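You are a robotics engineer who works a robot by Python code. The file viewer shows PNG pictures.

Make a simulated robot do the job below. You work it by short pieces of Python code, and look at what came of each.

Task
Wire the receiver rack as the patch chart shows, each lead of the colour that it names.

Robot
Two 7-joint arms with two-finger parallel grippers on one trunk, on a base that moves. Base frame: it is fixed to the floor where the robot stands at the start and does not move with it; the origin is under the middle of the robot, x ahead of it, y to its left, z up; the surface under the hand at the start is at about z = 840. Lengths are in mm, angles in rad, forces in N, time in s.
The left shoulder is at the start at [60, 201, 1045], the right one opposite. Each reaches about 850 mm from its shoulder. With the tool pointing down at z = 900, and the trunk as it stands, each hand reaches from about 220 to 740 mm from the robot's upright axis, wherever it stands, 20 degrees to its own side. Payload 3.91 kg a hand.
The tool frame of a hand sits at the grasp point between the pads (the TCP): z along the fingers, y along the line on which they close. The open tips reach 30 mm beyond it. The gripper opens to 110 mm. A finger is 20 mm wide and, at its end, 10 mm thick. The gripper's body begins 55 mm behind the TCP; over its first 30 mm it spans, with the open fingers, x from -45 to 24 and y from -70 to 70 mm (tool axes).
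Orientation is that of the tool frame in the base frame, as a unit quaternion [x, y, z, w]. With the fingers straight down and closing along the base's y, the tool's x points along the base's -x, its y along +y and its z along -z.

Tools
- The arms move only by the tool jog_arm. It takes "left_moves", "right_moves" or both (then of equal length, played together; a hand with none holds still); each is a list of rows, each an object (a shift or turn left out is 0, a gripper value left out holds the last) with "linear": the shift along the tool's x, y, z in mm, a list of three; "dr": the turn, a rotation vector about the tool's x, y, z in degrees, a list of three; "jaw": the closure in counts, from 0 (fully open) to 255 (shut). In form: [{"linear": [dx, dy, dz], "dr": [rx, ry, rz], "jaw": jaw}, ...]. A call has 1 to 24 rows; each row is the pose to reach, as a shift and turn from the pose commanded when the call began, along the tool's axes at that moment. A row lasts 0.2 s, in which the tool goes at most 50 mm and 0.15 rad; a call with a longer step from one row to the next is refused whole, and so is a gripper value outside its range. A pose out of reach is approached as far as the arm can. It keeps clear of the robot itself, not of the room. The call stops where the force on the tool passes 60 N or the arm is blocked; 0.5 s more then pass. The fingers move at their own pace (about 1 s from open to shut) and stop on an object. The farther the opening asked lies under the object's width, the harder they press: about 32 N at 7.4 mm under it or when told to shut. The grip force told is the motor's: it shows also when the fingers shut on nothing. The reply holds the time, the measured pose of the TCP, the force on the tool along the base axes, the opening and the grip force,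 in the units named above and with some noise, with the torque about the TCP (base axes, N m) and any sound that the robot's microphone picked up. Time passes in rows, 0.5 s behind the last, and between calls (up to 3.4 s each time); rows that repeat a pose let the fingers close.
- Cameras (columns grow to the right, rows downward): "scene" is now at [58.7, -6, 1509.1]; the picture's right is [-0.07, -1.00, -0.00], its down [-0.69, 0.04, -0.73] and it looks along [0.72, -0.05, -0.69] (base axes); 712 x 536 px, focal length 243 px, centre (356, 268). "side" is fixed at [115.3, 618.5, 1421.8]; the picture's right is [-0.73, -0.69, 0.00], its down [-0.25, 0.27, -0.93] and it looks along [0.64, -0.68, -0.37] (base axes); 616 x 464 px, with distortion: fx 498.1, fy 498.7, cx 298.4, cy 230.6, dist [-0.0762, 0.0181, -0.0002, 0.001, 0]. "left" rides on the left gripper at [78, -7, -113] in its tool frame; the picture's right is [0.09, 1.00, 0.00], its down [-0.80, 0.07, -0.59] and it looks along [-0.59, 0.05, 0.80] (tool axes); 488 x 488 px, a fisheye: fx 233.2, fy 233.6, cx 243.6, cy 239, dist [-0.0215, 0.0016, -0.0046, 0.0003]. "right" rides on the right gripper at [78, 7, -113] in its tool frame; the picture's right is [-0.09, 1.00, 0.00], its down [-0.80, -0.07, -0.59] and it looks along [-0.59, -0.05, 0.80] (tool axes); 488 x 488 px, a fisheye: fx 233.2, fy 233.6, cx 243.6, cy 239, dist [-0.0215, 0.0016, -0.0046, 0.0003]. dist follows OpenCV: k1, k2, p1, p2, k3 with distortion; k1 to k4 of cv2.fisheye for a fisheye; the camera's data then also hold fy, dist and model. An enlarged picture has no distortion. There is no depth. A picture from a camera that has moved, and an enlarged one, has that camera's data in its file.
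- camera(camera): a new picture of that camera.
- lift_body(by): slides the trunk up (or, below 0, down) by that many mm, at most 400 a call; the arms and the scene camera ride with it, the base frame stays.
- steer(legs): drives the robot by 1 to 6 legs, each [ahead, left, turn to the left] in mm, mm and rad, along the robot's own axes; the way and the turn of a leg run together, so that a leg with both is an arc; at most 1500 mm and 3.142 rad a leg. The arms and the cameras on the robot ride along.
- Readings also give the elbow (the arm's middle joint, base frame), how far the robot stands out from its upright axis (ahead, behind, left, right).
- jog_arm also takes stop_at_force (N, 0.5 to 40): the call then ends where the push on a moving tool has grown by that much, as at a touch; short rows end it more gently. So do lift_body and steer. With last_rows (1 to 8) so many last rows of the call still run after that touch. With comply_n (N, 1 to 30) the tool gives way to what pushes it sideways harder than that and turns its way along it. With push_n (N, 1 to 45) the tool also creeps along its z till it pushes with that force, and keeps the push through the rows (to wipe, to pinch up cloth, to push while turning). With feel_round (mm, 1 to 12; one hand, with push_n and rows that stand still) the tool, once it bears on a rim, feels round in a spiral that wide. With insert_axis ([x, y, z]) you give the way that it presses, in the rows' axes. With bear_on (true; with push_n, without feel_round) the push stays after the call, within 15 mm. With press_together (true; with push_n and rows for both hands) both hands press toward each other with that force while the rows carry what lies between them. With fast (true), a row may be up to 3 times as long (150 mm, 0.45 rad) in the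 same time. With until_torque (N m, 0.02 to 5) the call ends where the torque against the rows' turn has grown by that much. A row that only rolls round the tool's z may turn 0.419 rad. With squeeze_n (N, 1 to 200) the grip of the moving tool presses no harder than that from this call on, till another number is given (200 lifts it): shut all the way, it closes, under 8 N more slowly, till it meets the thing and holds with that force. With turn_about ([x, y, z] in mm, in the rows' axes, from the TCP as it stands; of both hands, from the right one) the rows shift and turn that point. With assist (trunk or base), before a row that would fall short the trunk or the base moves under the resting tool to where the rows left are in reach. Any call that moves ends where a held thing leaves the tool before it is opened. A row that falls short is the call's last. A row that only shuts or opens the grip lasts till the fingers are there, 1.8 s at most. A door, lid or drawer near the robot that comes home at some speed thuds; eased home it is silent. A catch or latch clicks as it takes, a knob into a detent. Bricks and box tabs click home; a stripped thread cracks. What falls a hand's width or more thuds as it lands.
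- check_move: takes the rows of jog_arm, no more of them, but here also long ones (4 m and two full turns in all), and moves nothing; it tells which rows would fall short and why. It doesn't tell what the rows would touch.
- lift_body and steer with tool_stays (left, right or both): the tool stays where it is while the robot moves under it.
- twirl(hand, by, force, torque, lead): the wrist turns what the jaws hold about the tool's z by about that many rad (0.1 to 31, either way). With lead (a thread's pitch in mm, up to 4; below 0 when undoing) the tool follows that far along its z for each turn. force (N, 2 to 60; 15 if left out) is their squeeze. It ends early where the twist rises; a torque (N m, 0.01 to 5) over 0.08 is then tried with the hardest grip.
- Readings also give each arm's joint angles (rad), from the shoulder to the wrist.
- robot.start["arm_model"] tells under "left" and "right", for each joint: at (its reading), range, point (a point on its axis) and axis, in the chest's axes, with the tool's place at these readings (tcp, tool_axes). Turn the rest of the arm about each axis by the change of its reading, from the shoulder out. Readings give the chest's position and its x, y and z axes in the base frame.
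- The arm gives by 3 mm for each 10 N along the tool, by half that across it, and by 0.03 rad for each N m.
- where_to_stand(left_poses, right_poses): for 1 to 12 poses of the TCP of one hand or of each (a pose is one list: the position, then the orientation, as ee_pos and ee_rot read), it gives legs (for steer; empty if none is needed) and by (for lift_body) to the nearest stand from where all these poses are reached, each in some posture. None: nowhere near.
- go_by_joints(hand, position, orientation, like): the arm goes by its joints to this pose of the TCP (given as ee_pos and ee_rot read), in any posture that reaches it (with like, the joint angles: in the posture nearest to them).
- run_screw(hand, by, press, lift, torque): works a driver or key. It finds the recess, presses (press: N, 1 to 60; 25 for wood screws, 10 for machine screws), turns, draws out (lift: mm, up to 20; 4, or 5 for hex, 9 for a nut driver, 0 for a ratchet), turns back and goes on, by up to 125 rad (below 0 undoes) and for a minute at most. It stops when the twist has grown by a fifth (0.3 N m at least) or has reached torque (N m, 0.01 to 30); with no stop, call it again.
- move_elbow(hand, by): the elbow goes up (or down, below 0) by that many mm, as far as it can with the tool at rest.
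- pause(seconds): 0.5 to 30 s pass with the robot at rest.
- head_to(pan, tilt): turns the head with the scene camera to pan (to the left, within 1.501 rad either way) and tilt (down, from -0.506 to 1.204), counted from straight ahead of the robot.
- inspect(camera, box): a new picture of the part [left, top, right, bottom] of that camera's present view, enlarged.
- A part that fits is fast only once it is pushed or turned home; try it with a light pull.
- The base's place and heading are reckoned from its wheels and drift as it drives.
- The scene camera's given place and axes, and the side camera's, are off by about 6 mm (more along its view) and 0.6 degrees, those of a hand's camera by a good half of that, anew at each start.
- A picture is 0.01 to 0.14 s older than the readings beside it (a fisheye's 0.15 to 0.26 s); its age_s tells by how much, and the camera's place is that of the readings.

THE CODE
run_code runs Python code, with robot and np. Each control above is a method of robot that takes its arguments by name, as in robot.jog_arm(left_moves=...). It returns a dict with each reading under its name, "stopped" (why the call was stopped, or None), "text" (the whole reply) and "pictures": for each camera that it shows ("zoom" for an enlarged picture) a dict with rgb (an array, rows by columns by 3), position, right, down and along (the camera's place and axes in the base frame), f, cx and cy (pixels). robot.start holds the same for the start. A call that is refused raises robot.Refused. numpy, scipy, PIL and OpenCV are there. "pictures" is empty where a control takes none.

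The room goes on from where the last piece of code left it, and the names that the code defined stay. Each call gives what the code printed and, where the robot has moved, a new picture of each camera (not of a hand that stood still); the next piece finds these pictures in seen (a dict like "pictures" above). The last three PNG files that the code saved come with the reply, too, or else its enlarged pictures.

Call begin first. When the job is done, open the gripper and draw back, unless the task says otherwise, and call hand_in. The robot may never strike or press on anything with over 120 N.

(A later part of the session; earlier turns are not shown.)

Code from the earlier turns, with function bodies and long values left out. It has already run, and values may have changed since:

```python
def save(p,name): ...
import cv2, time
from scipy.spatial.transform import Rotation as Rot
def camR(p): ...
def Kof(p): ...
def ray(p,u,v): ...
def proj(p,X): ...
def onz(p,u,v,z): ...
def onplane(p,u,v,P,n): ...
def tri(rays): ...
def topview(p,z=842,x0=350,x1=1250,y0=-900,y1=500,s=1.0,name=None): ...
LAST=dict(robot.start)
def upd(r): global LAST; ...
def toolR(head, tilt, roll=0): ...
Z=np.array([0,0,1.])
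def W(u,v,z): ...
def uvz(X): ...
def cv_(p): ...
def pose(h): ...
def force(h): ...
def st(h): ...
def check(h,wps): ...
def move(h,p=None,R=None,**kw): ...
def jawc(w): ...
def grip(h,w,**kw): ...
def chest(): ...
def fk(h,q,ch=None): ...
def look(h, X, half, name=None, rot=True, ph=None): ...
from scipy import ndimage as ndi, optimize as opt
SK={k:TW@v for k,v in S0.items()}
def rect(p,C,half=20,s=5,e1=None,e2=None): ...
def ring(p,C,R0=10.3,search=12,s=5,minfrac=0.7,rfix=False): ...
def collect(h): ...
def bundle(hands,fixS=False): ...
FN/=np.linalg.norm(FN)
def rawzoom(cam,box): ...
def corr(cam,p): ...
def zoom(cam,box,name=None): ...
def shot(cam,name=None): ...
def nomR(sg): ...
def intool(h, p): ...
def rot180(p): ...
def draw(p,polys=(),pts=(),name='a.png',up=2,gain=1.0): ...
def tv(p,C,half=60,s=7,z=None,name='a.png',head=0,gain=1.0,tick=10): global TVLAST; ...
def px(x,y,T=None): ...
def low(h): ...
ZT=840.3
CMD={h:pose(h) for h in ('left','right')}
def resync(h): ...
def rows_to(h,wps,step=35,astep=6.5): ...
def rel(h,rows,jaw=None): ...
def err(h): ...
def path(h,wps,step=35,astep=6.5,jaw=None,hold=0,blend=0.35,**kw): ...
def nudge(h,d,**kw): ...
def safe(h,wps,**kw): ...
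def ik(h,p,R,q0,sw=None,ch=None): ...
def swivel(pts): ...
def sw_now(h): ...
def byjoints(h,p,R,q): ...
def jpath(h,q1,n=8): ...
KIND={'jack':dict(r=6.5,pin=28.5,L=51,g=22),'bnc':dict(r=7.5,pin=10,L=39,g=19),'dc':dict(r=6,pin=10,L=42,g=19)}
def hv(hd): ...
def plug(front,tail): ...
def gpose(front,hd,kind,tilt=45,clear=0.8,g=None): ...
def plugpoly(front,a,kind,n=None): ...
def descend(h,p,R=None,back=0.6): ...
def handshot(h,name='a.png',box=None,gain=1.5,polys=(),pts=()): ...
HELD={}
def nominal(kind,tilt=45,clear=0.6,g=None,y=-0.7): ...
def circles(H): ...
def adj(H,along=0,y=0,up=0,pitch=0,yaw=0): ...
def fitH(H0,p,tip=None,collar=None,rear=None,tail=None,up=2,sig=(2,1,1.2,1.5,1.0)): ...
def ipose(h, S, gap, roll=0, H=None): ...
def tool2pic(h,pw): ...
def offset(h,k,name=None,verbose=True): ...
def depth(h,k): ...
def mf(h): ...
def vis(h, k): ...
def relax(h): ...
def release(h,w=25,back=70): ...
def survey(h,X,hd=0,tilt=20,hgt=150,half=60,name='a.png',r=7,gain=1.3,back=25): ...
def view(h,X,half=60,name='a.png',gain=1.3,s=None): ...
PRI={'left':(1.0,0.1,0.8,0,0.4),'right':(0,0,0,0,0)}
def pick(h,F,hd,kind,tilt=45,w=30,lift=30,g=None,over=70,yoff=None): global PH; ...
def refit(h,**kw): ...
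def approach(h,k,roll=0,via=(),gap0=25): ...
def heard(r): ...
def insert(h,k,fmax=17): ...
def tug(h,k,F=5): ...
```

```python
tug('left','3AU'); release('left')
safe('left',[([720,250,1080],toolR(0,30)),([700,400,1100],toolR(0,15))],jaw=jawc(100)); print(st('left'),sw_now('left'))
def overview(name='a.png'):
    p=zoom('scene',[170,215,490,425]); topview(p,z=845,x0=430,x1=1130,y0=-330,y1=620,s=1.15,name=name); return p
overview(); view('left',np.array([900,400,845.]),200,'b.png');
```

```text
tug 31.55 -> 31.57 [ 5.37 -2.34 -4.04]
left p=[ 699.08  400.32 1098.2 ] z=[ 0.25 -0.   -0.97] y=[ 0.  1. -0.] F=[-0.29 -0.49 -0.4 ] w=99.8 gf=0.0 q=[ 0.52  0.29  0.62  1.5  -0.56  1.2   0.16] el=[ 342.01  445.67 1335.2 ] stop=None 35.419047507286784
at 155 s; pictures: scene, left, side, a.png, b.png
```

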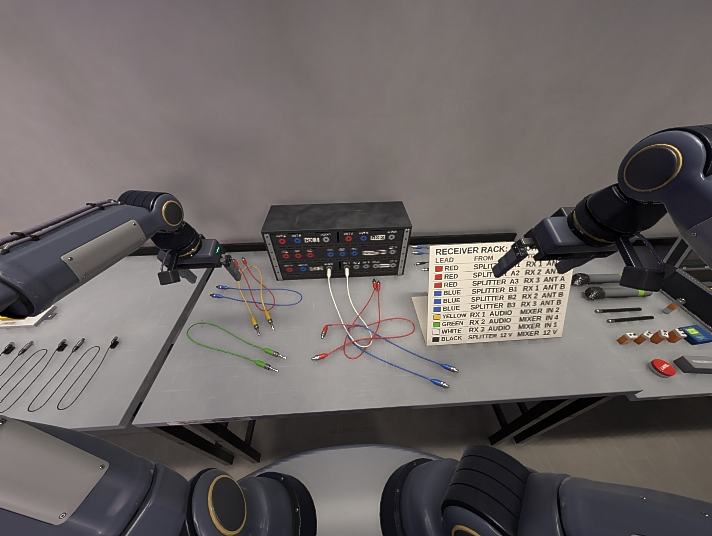

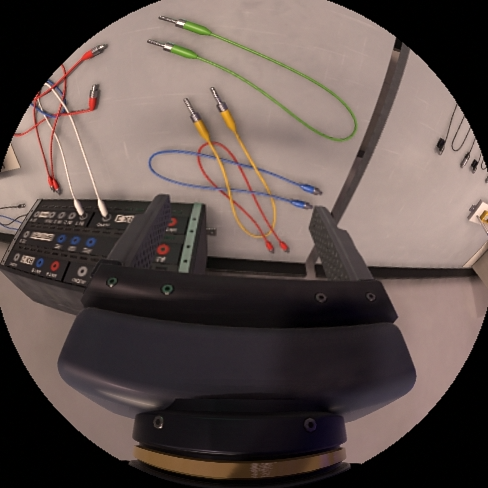

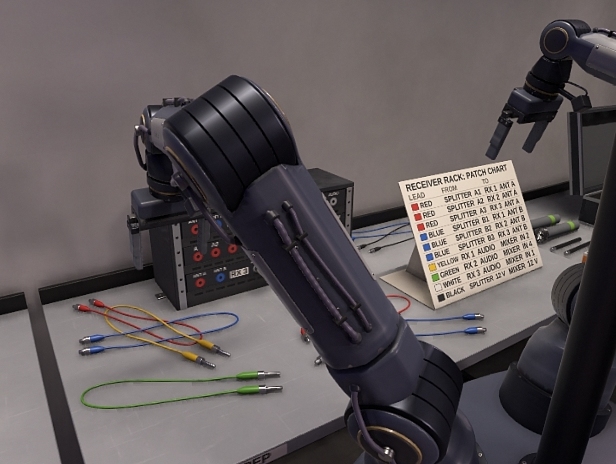

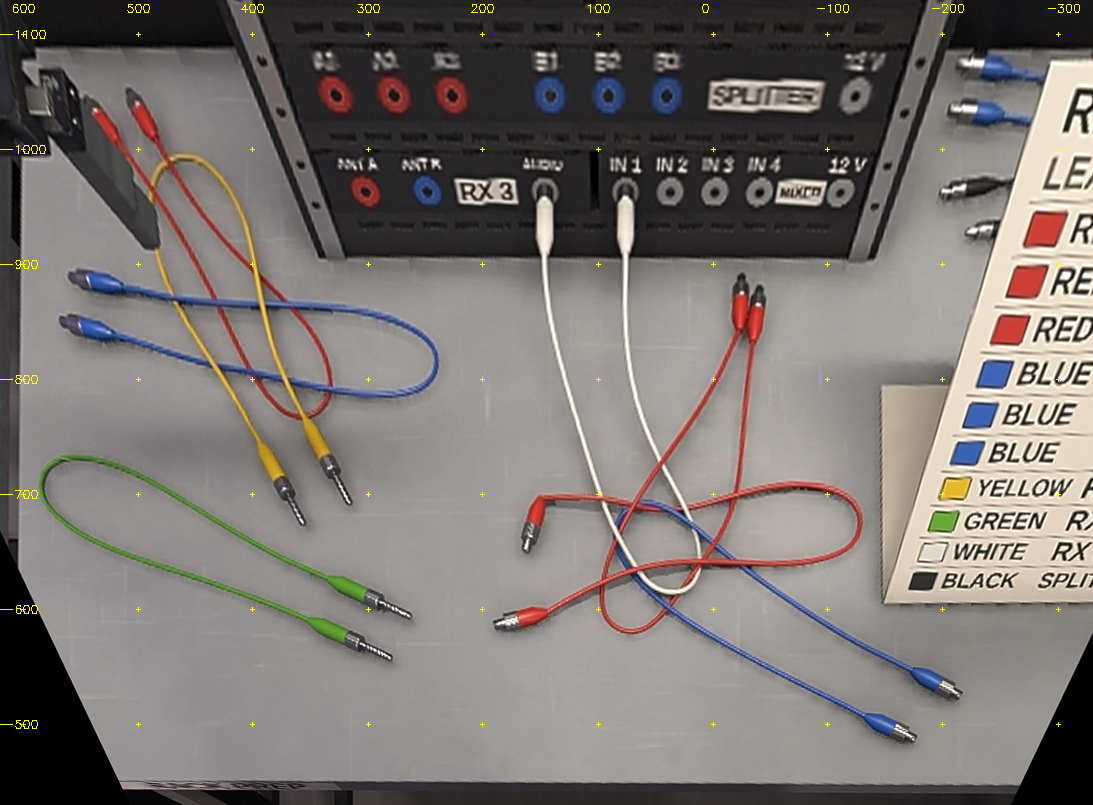

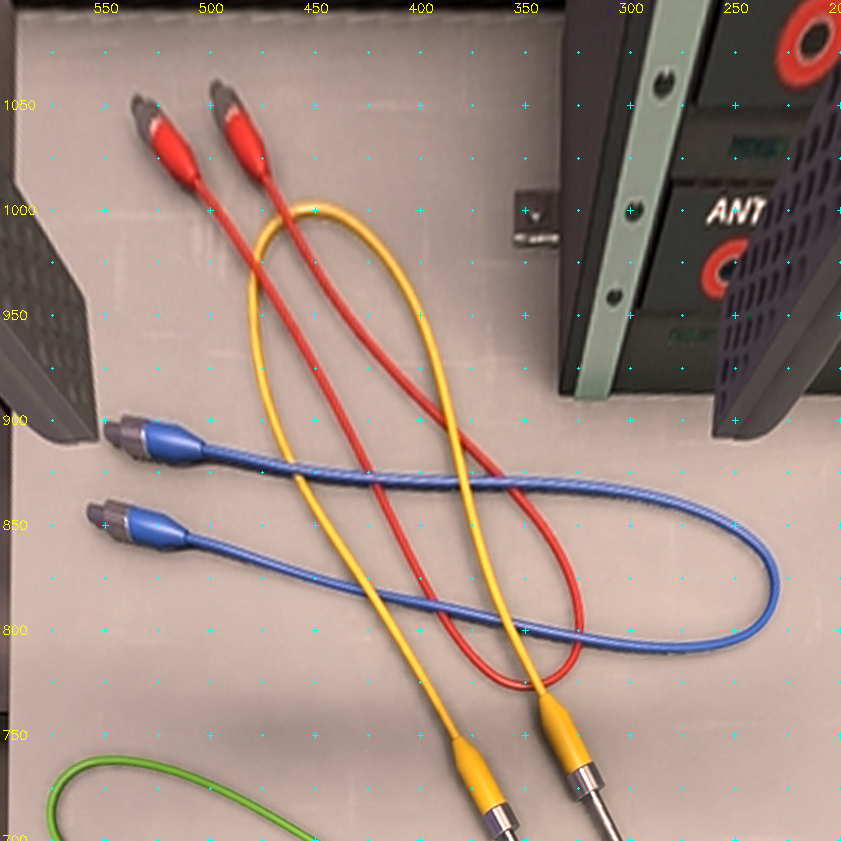

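```python
safe('left',[([720,250,1060],toolR(0,30)),([800,-10,1000],toolR(-5,35))],jaw=jawc(70),hold=2); print(st('left'),sw_now('left'))
pv=view('left',np.array([815,-25,846.]),80,'a.png');
```

```text
left p=[ 800.44   -9.64 1000.  ] z=[ 0.57 -0.05 -0.82] y=[0.08 1.   0.  ] F=[ 0.39 -0.32  0.4 ] w=70.0 gf=0.0 q=[-0.38  1.    0.48  1.24 -1.28  0.98  1.18] el=[ 521.88  253.97 1251.6 ] stop=None 39.382218481431515
at 159 s; pictures: scene, left, side, a.png
```

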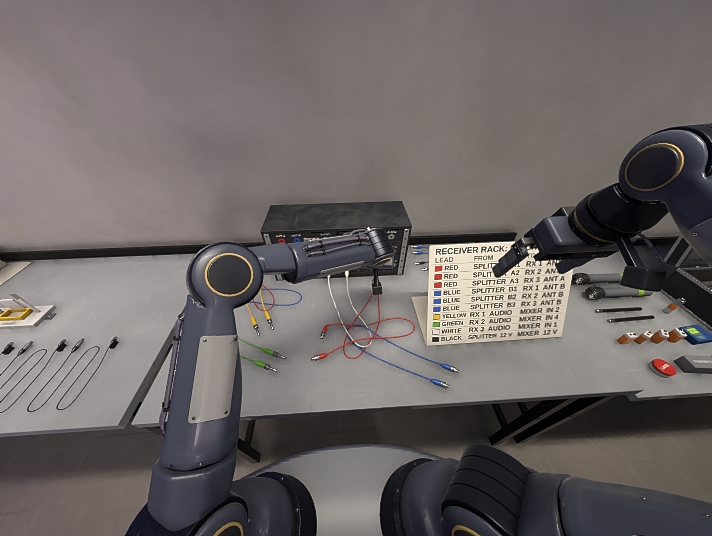

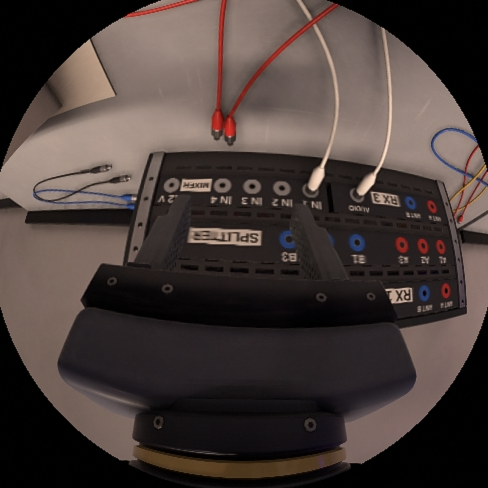

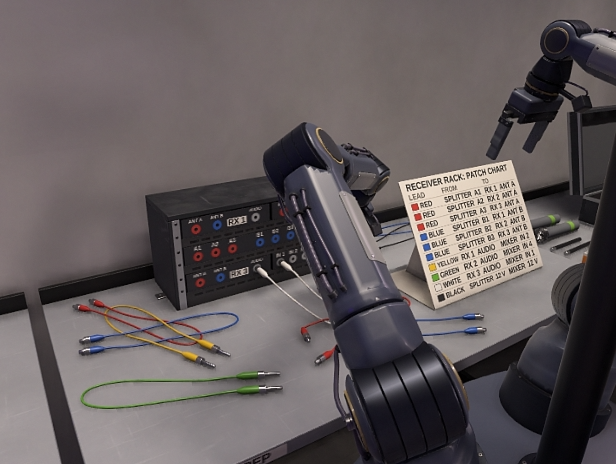

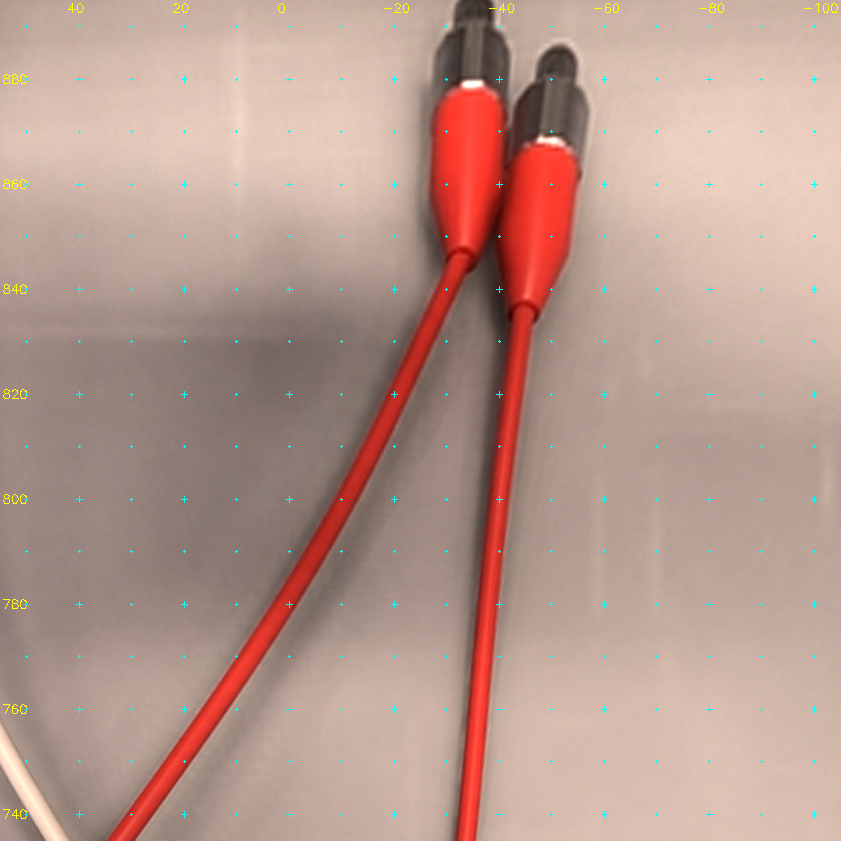

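```python
KIND['cable']=dict(r=2.2,pin=0,L=0,g=1e-6)
def pinch(h,X,hd,tilt=40,w=18,over=60,squeeze=None):
    p,R=gpose([X[0],X[1],0],hd,'cable',tilt,clear=0.5)
    c=check(h,[(p+[0,0,over],R),(p,R)])
    if 'every row' not in c: print('NOT MOVED',c); return False
    r=path(h,[(p+[0,0,over],R),(p+[0,0,20],R)],step=25,astep=5,jaw=jawc(w),hold=2)
    if r['stopped']: return False
    descend(h,p,R,back=0.3); grip(h,0); print('width',LAST[h+'_grip_width']); return True
pinch('left',[805,-13],-22)
handshot('left','a.png')
nudge('left',[0,0,3]); nudge('left',[-55,16,0],step=5); grip('left',18); nudge('left',[0,0,40],step=8)
safe('left',[([800,-10,1000],toolR(-5,35))],jaw=jawc(70),hold=2)
pv=view('left',np.array([845,-30,847.5]),60,'b.png');
```

```text
STOPPED stopped in row 10 (left hand): the force on the tool changed by as much as was asked; the commanded pose now lies on the row's line, as far along as the tool go
touch 839.9
width 2.7
at 173 s; pictures: scene, side, a.png, b.png
```

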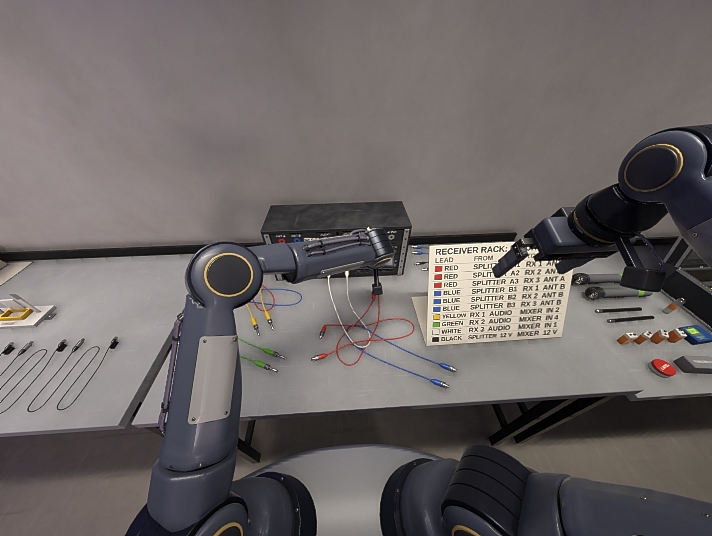

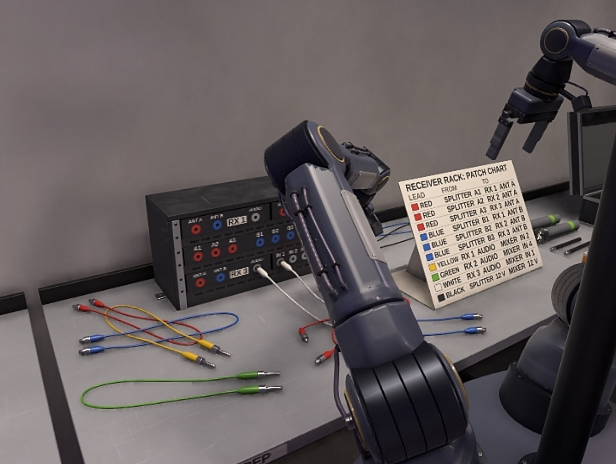

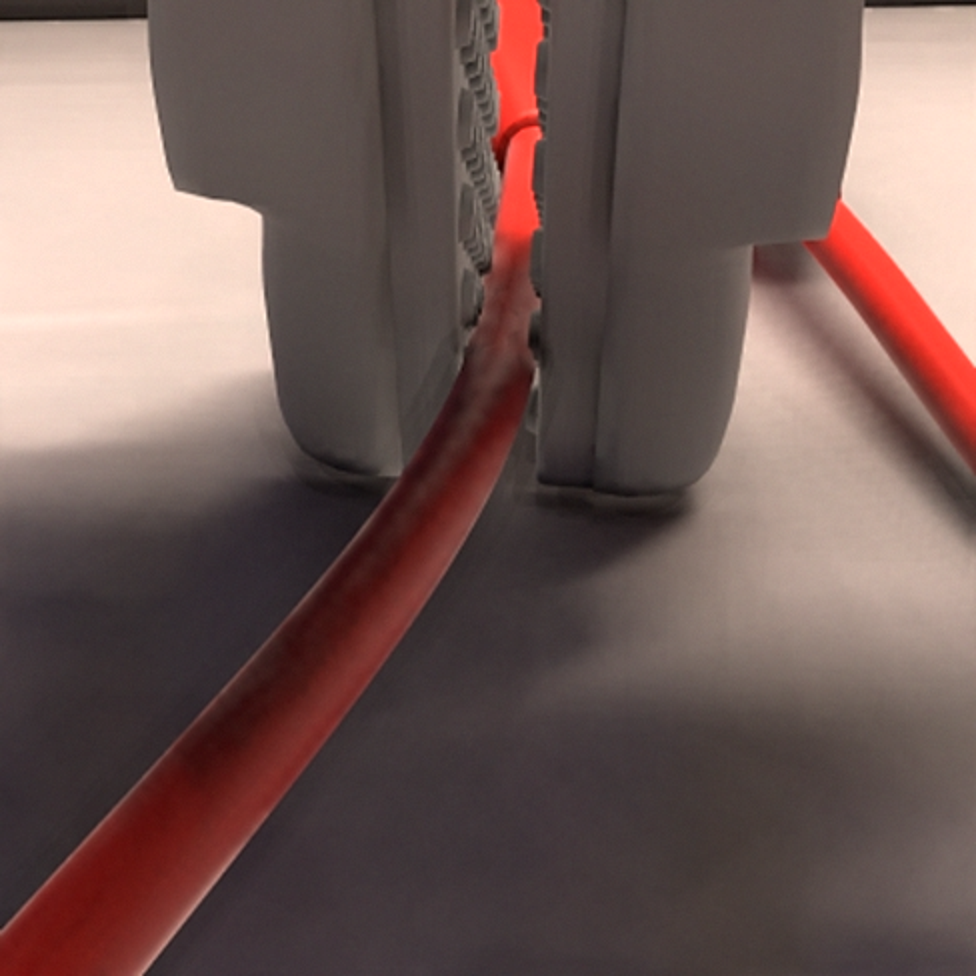

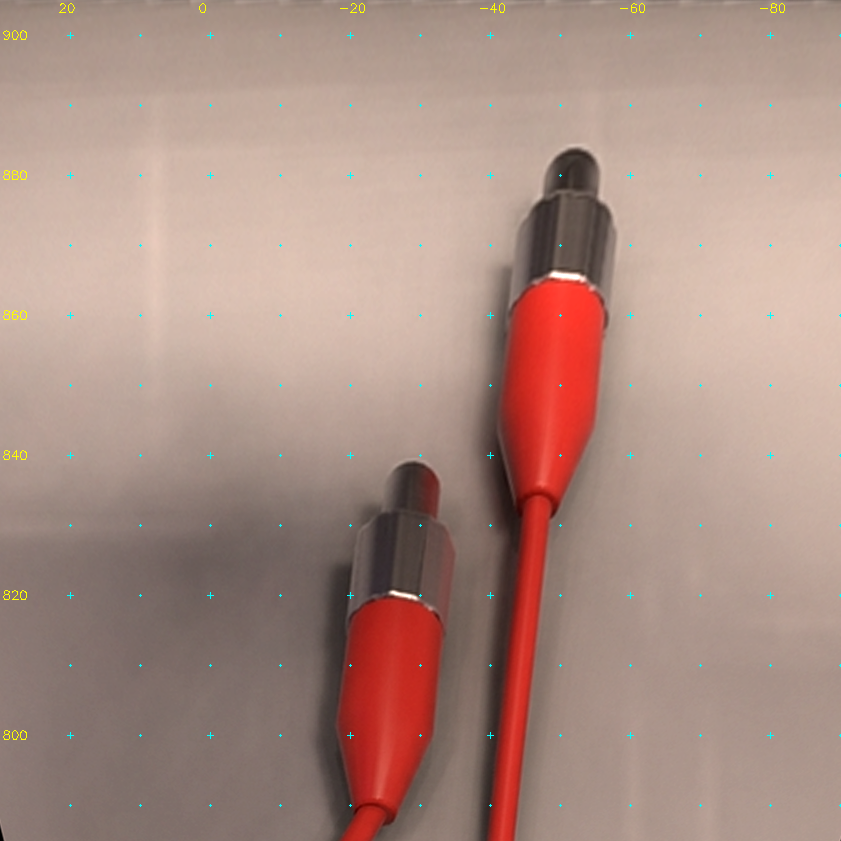

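```python
KIND['bnc'].update(r=6.9,pin=10,L=39.5,cyl=27,rp=4.0,g=20,rt=2.8)
def quiet_print(*a): pass
pick('left',px(566,222),-6,'bnc',w=26)
```

```text
STOPPED stopped in row 10 (left hand): the force on the tool changed by as much as was asked; the commanded pose now lies on the row's line, as far along as the tool go
touch 840.2
width 12.6
left p=[838.18 -45.97 900.4 ] z=[ 0.7  -0.08 -0.71] y=[ 0.11  0.99 -0.  ] F=[-0.02  0.1   0.1 ] w=12.6 gf=32.1 q=[-0.44  1.24  0.3   1.17 -1.61  0.75  1.5 ] el=[ 544.34  199.18 1195.5 ] stop=None 33
at 181 s; pictures: scene, left, side, a.png, b.png
```

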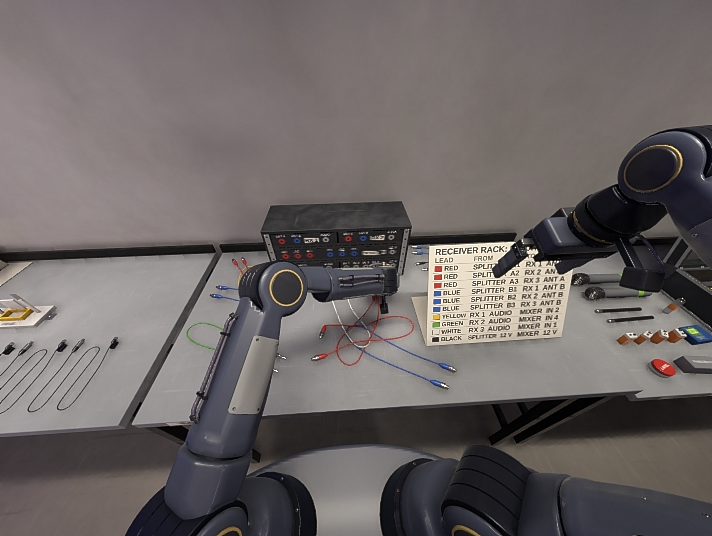

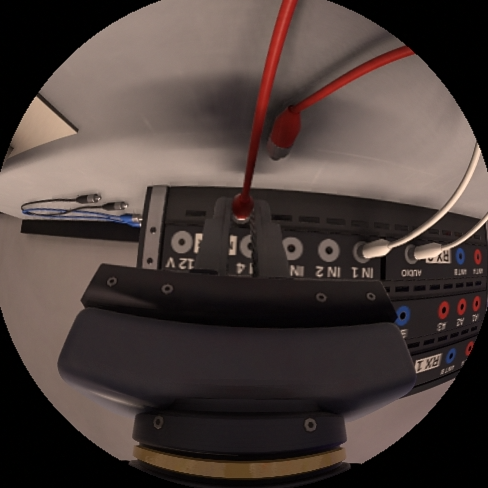

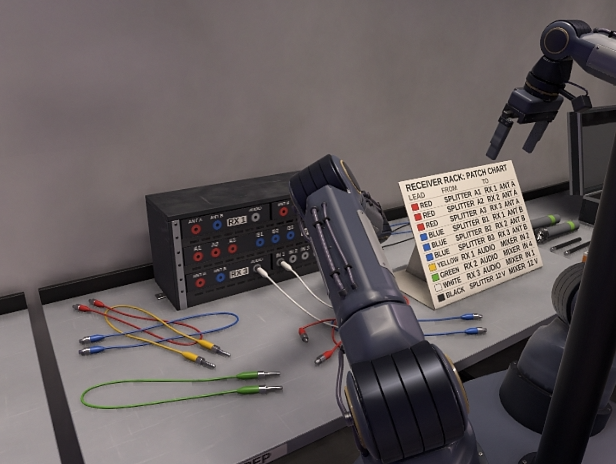

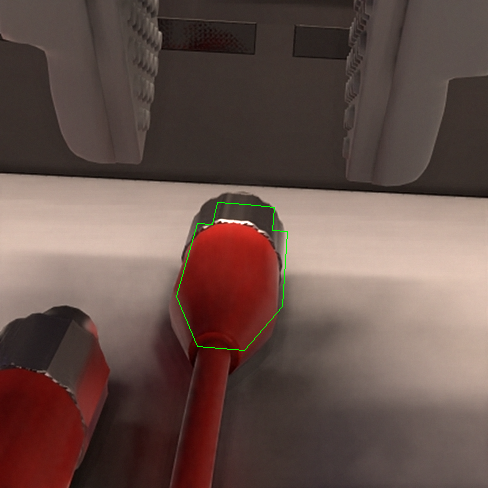

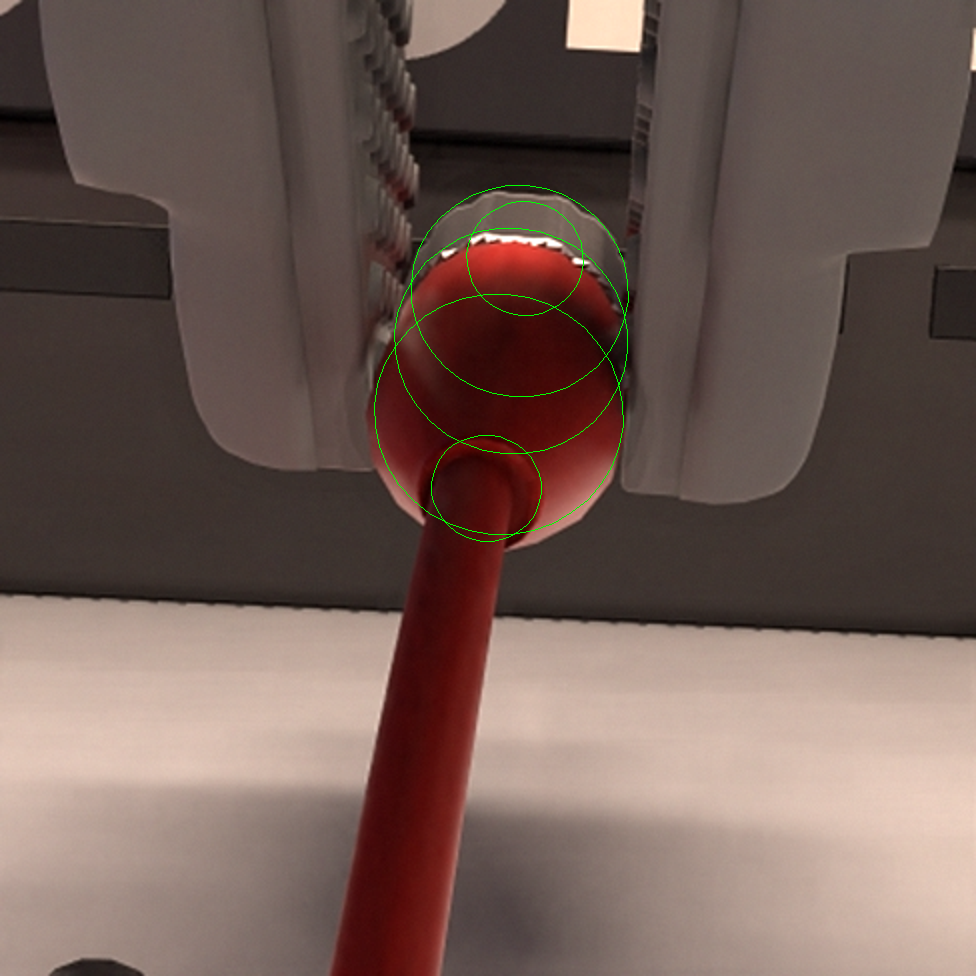

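```python
refit('left',collar=(519,192),rear=(510,235),tail=(479,494))
t0=time.time()
r=safe('left',[([790,-40,960],toolR(0,45)),([780,60,985],toolR(10,45)),([780,200,975],toolR(15,45)),([810,274,935],toolR(0,45))],step=12,astep=3,stop_at_force=5); print(st('left'),time.time()-t0)
if not r['stopped']: approach('left','3A')
```

```text
adj along,y,up,pitch,yaw [-0.16  0.15 -0.35 -0.2  -0.51] res [ 0.08  0.09 -0.27 -0.21  0.19  0.07]
left p=[811.35 276.14 931.9 ] z=[ 0.71  0.   -0.71] y=[0. 1. 0.] F=[-0.61 -0.05 -0.6 ] w=12.6 gf=32.6 q=[ 0.04  0.68  0.13  1.78 -1.92  0.37  1.67] el=[ 467.45  388.38 1290.6 ] stop=None 34.2407922744751
3A gap 25.1 lat [1.44 0.75] frac 0.38 nb 1 [1.2  0.45] axis err deg [-0.06 -0.3 ]
3A gap 12.8 lat [-0.77 -0.  ] frac 0.36 nb 1 [-1.16 -0.31] axis err deg [-0.07 -0.24]
3A gap 4.9 lat [ 0.38 -0.19] frac 0.31 nb 1 [-0.23 -0.49] axis err deg [-0.13 -0.24]
3A gap 5.0 lat [ 0.42 -0.05] frac 0.31 nb 1 [-0.13 -0.34] axis err deg [-0.12 -0.26]
left p=[864.92 275.83 918.5 ] z=[ 0.71 -0.01 -0.71] y=[ 0.01  1.   -0.01] F=[-0.24 -0.27 -0.5 ] w=12.6 gf=31.7 q=[ 0.02  0.81  0.09  1.55 -1.69  0.31  1.42] el=[ 496.17  381.13 1262.3 ] stop=None 24
at 203 s; pictures: scene, left, side, a.png
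```

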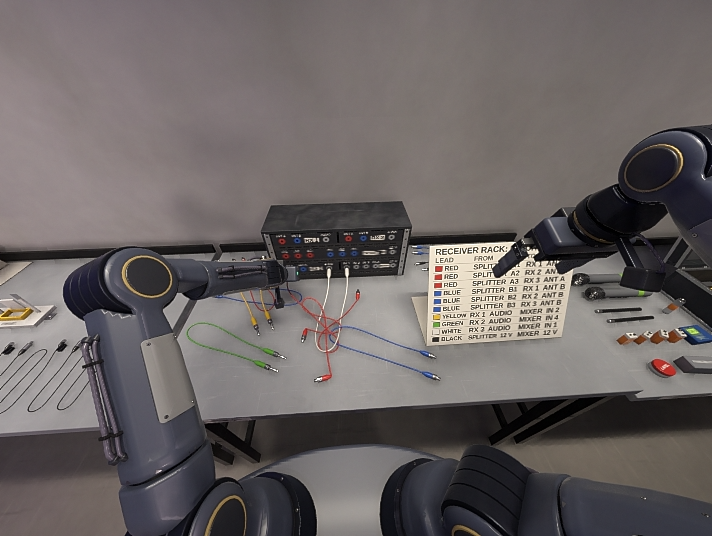

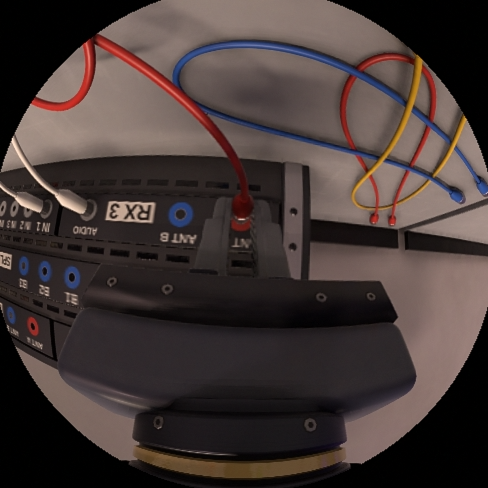

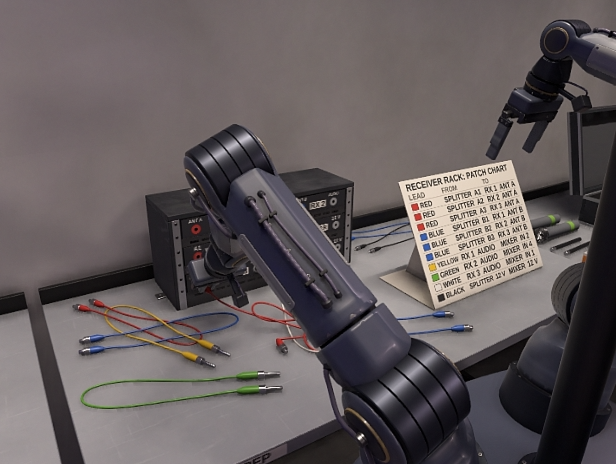

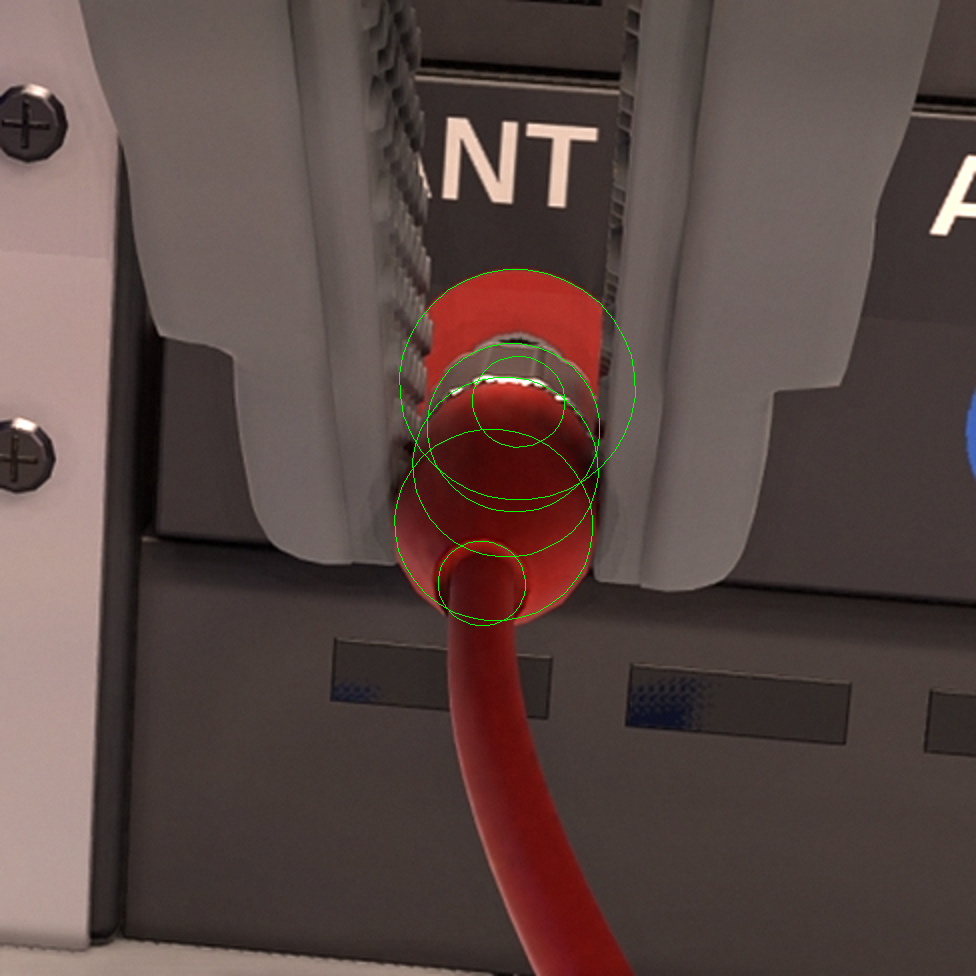

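```python
def vis(h,k):
    H=HELD[h]; K=KIND[H['kind']]; A=[];B=[]; p0=None
    for box in ([70,150,240,320],[240,150,410,320]):
        p2=rot180(zoom(h,box)); p0=p0 or p2
        for kk in SK:
            c=proj(p2,SK[kk])
            if kk==k or not(12<c[0]<p2['rgb'].shape[1]-12 and 12<c[1]<p2['rgb'].shape[0]-12): continue
            oo=ring(p2,SK[kk],R0=10.5,search=4,minfrac=0.7,rfix=True)
            if oo: d=oo[0]-p2['position']; A.append(camR(p0)@camR(p2).T@d/np.linalg.norm(d)); B.append(SK[kk])
    p2=p0; T2,_=tool2pic(h,p2); tip=T2(H['front']+H['a']*K['pin'])
    A=np.array(A).reshape(-1,3);B=np.array(B).reshape(-1,3)
    def f(x):
        w=B-p2['position']-x[:3]; w/=np.linalg.norm(w,axis=1)[:,None]
        return np.r_[(np.cross(w,A@Rot.from_rotvec(x[3:]).as_matrix().T)/0.0007).ravel(),x[:3]/1.0,x[3:]/0.002]
    x=opt.least_squares(f,np.zeros(6)).x
    global NR; NR=len(A)
    return round(float((p2['position']+x[:3]+Rot.from_rotvec(x[3:]).apply(tip-p2['position'])-SK[k])@FN),2)
insert('left','3A'); print(NR); offset('left','3A','a.png');
```

```text
entry 5.26 [-1.53  0.32 -0.71]
6.86 [-3.78  1.07 -0.97]
9.63 [-7.33 -0.14  0.37]
9.54 [-10.24  -0.15   0.83]
10.46 [-11.86   0.1    1.24]
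11.98 [-9.34  0.23  1.35]
>> heard: snap
13.84 [-10.05   0.29  -0.27]
14.58 [-14.72   0.47  -0.64]
14.21 [-17.71   1.23   1.3 ]
2
3A gap -13.7 lat [-1.4   0.91] frac 0.35 nb 1 [-0.69  0.56] axis err deg [ 0.08 -0.88]
at 217 s; pictures: scene, left, side, a.png
```

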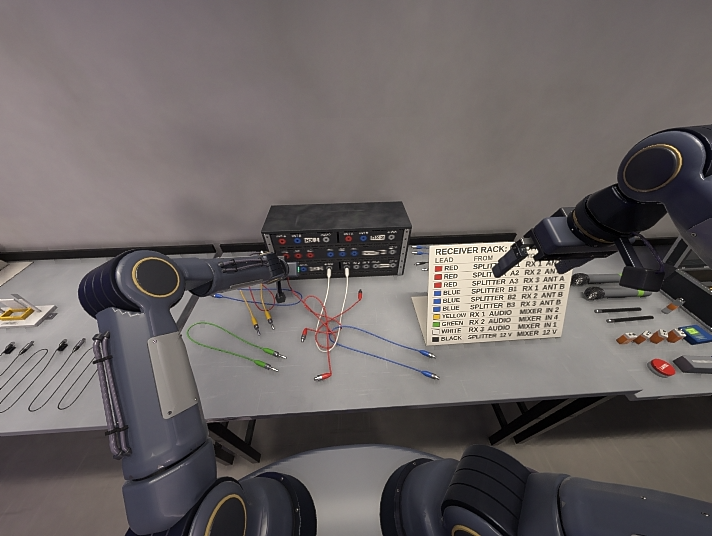

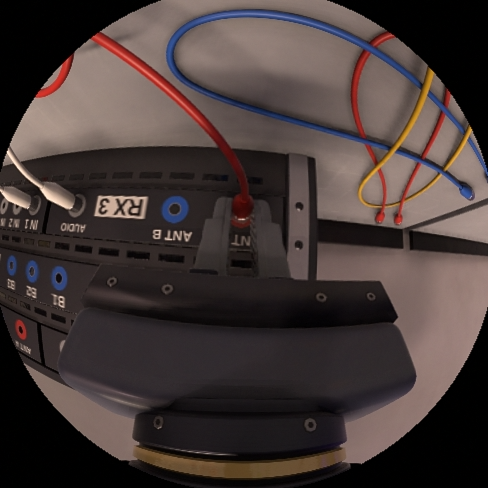

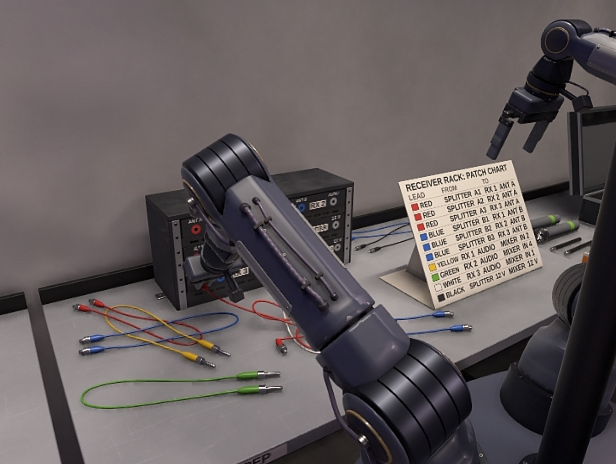

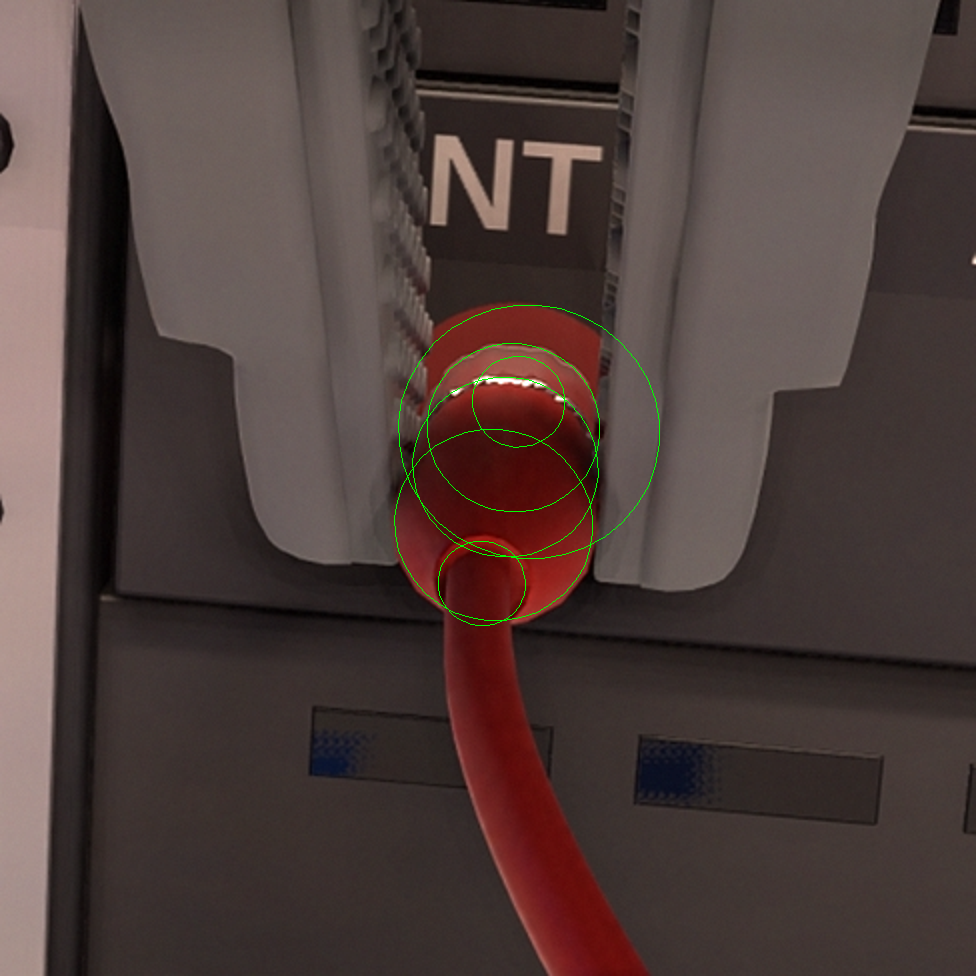

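```python
tug('left','3A'); release('left')
safe('left',[([800,400,1010],toolR(0,20))],jaw=jawc(100),hold=2); print(st('left'),sw_now('left'))
look('left',SK['3A']-FN*10,25,'c.png');
overview(); view('left',np.array([860,450,847.]),130,'b.png');
```

```text
tug 14.45 -> 14.54 [ 5.42  0.43 -3.63]
left p=[ 799.    403.04 1009.1 ] z=[ 0.35 -0.   -0.94] y=[ 0.  1. -0.] F=[ 0.24 -0.56  0.6 ] w=99.9 gf=0.0 q=[ 0.42  0.6   0.5   1.35 -0.73  0.96  0.23] el=[ 430.32  461.05 1280.9 ] stop=None 38.05654166470608
at 230 s; pictures: scene, left, side, c.png, a.png, b.png
```

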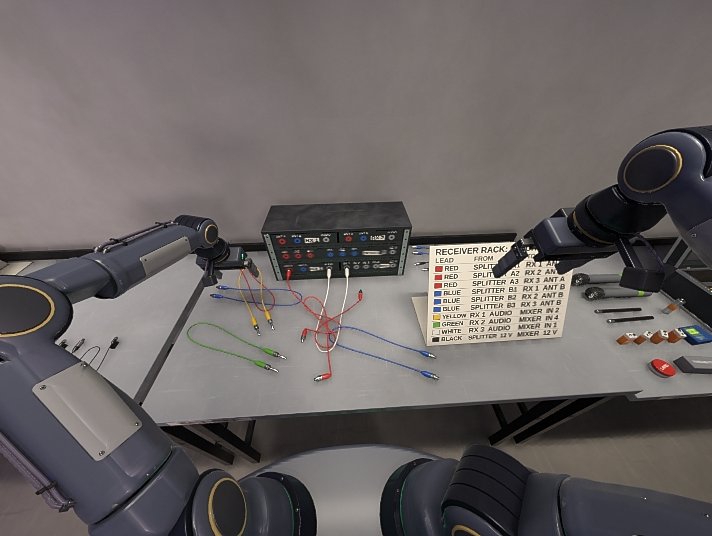

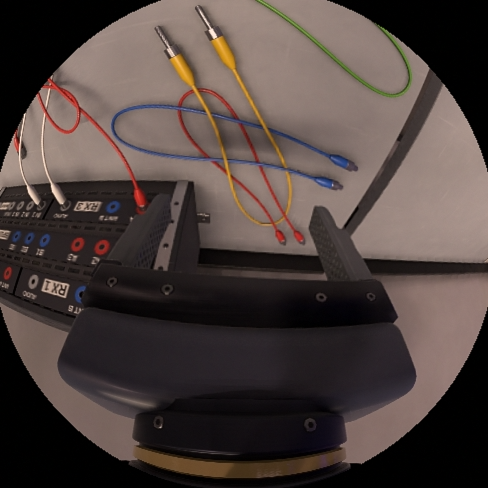

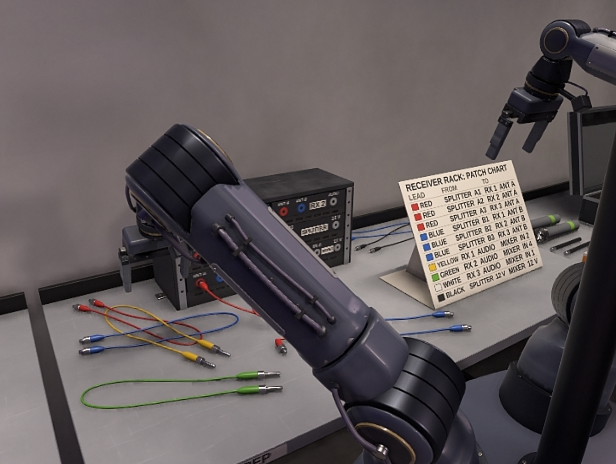

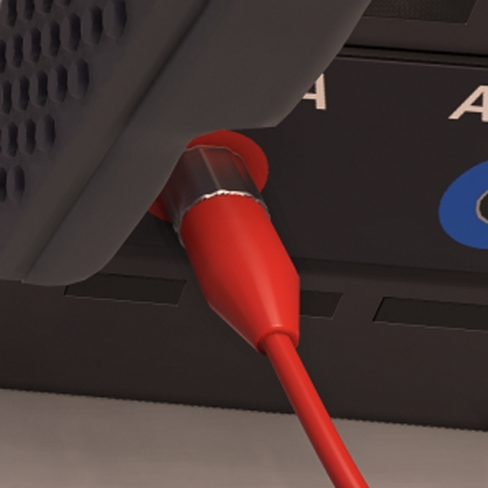

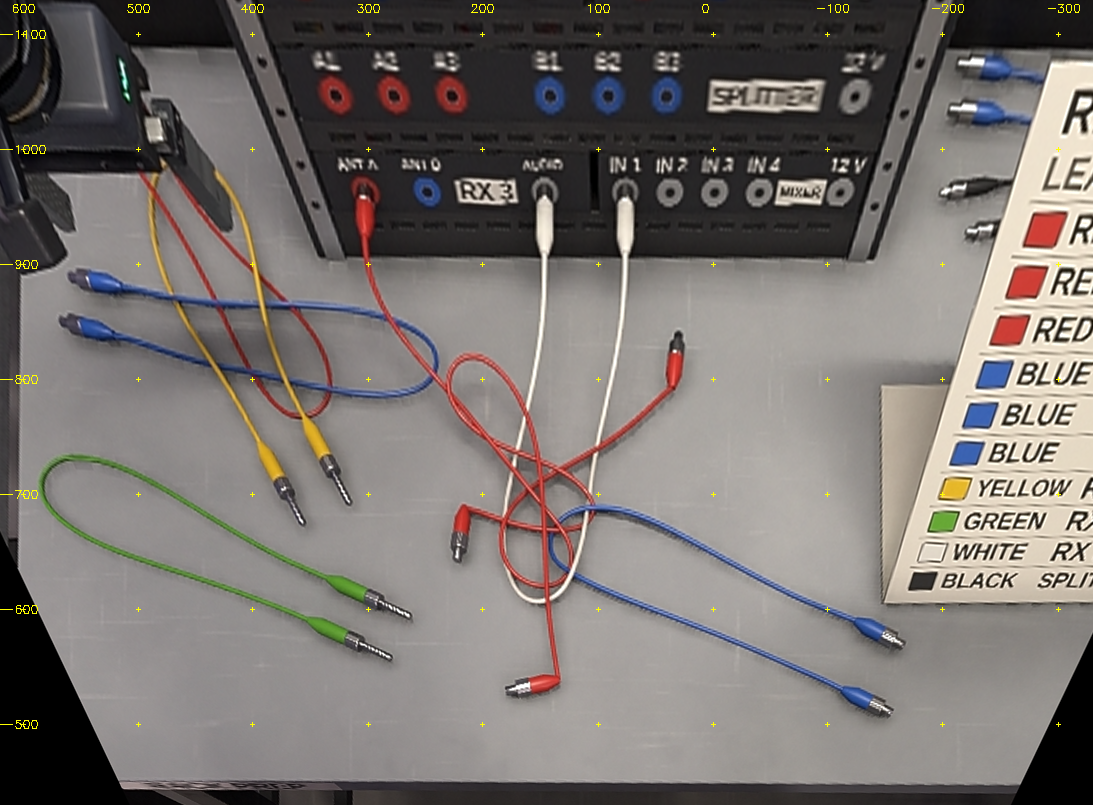

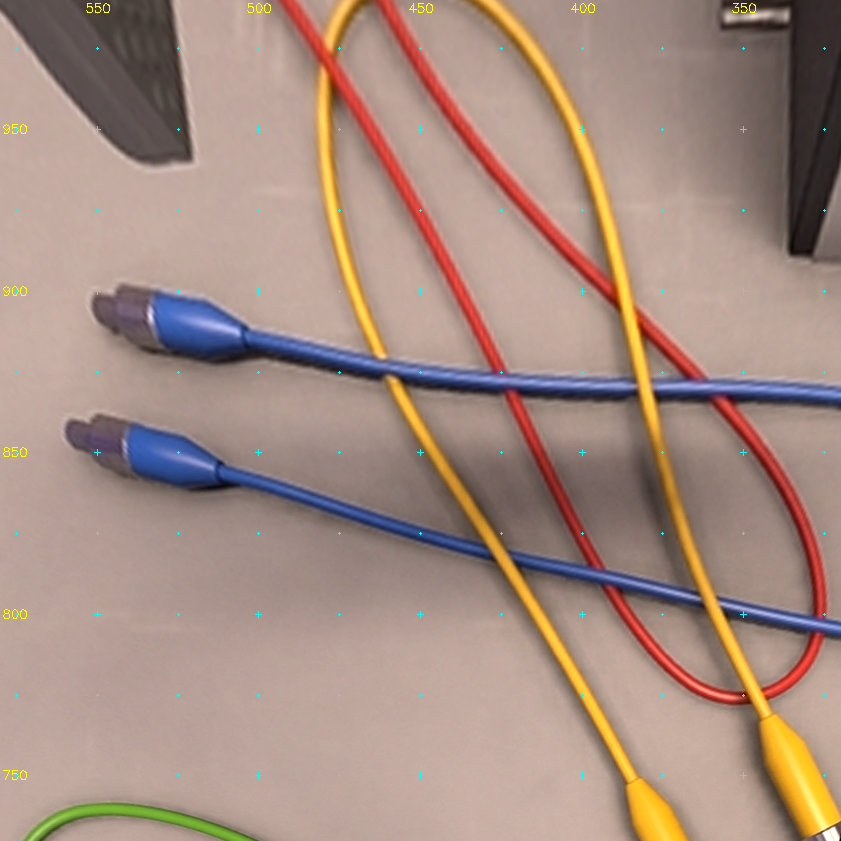

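```python
F=px(121,305); hd=75
p,R=gpose(F,hd,'bnc',40); q,e=ik('left',p,R,LAST['left_joint angles'],sw_now('left')); print(F,p,q,e); print(fk('left',q)[2])
print(check('left',[(p+[0,0,100],R),(p,R)]))
```

```text
[895.6  542.55 847.  ] [887.13 510.96 870.51] [ 0.27  1.21  0.34  0.75 -1.46  1.21  1.67] 0.0008525089656877541
[[ 255.56  236.92  895.73]
 [ 255.58  292.13 1046.93]
 [ 346.83  328.41 1071.99]
 [ 559.96  412.99 1130.42]
 [ 653.76  403.6  1097.56]
 [ 852.97  383.72 1027.56]
 [ 864.67  427.15  973.92]]
every row is in reach
at 230 s; pictures: scene, side
```

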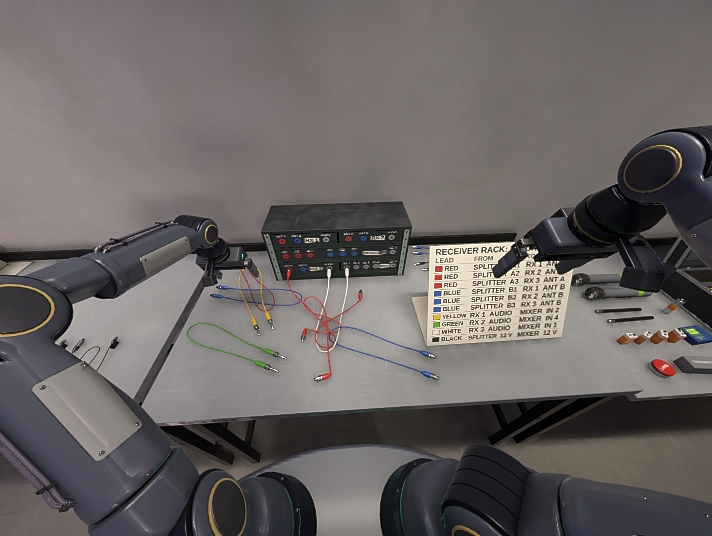

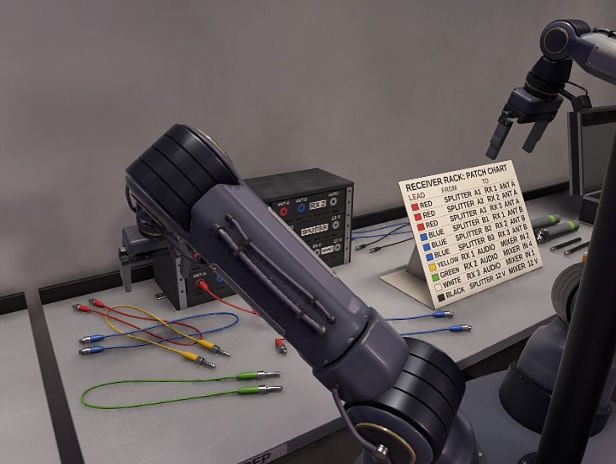

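```python
KIND['bnc']['g']=21
safe('left',[([820,500,1000],toolR(40,25)),([870,560,960],toolR(70,25))],jaw=jawc(70),hold=2); print(st('left'),sw_now('left'))
pv=view('left',np.array([875,525,847.2]),60,'a.png');
```

```text
left p=[869.24 558.31 958.2 ] z=[ 0.14  0.4  -0.91] y=[-0.94  0.34 -0.  ] F=[-0.49  0.29 -0.5 ] w=69.7 gf=0.1 q=[ 0.27  1.02  0.11  0.61 -0.83  1.24  1.14] el=[ 532.82  425.03 1187.2 ] stop=None 25.226214746286395
at 233 s; pictures: scene, left, side, a.png
```

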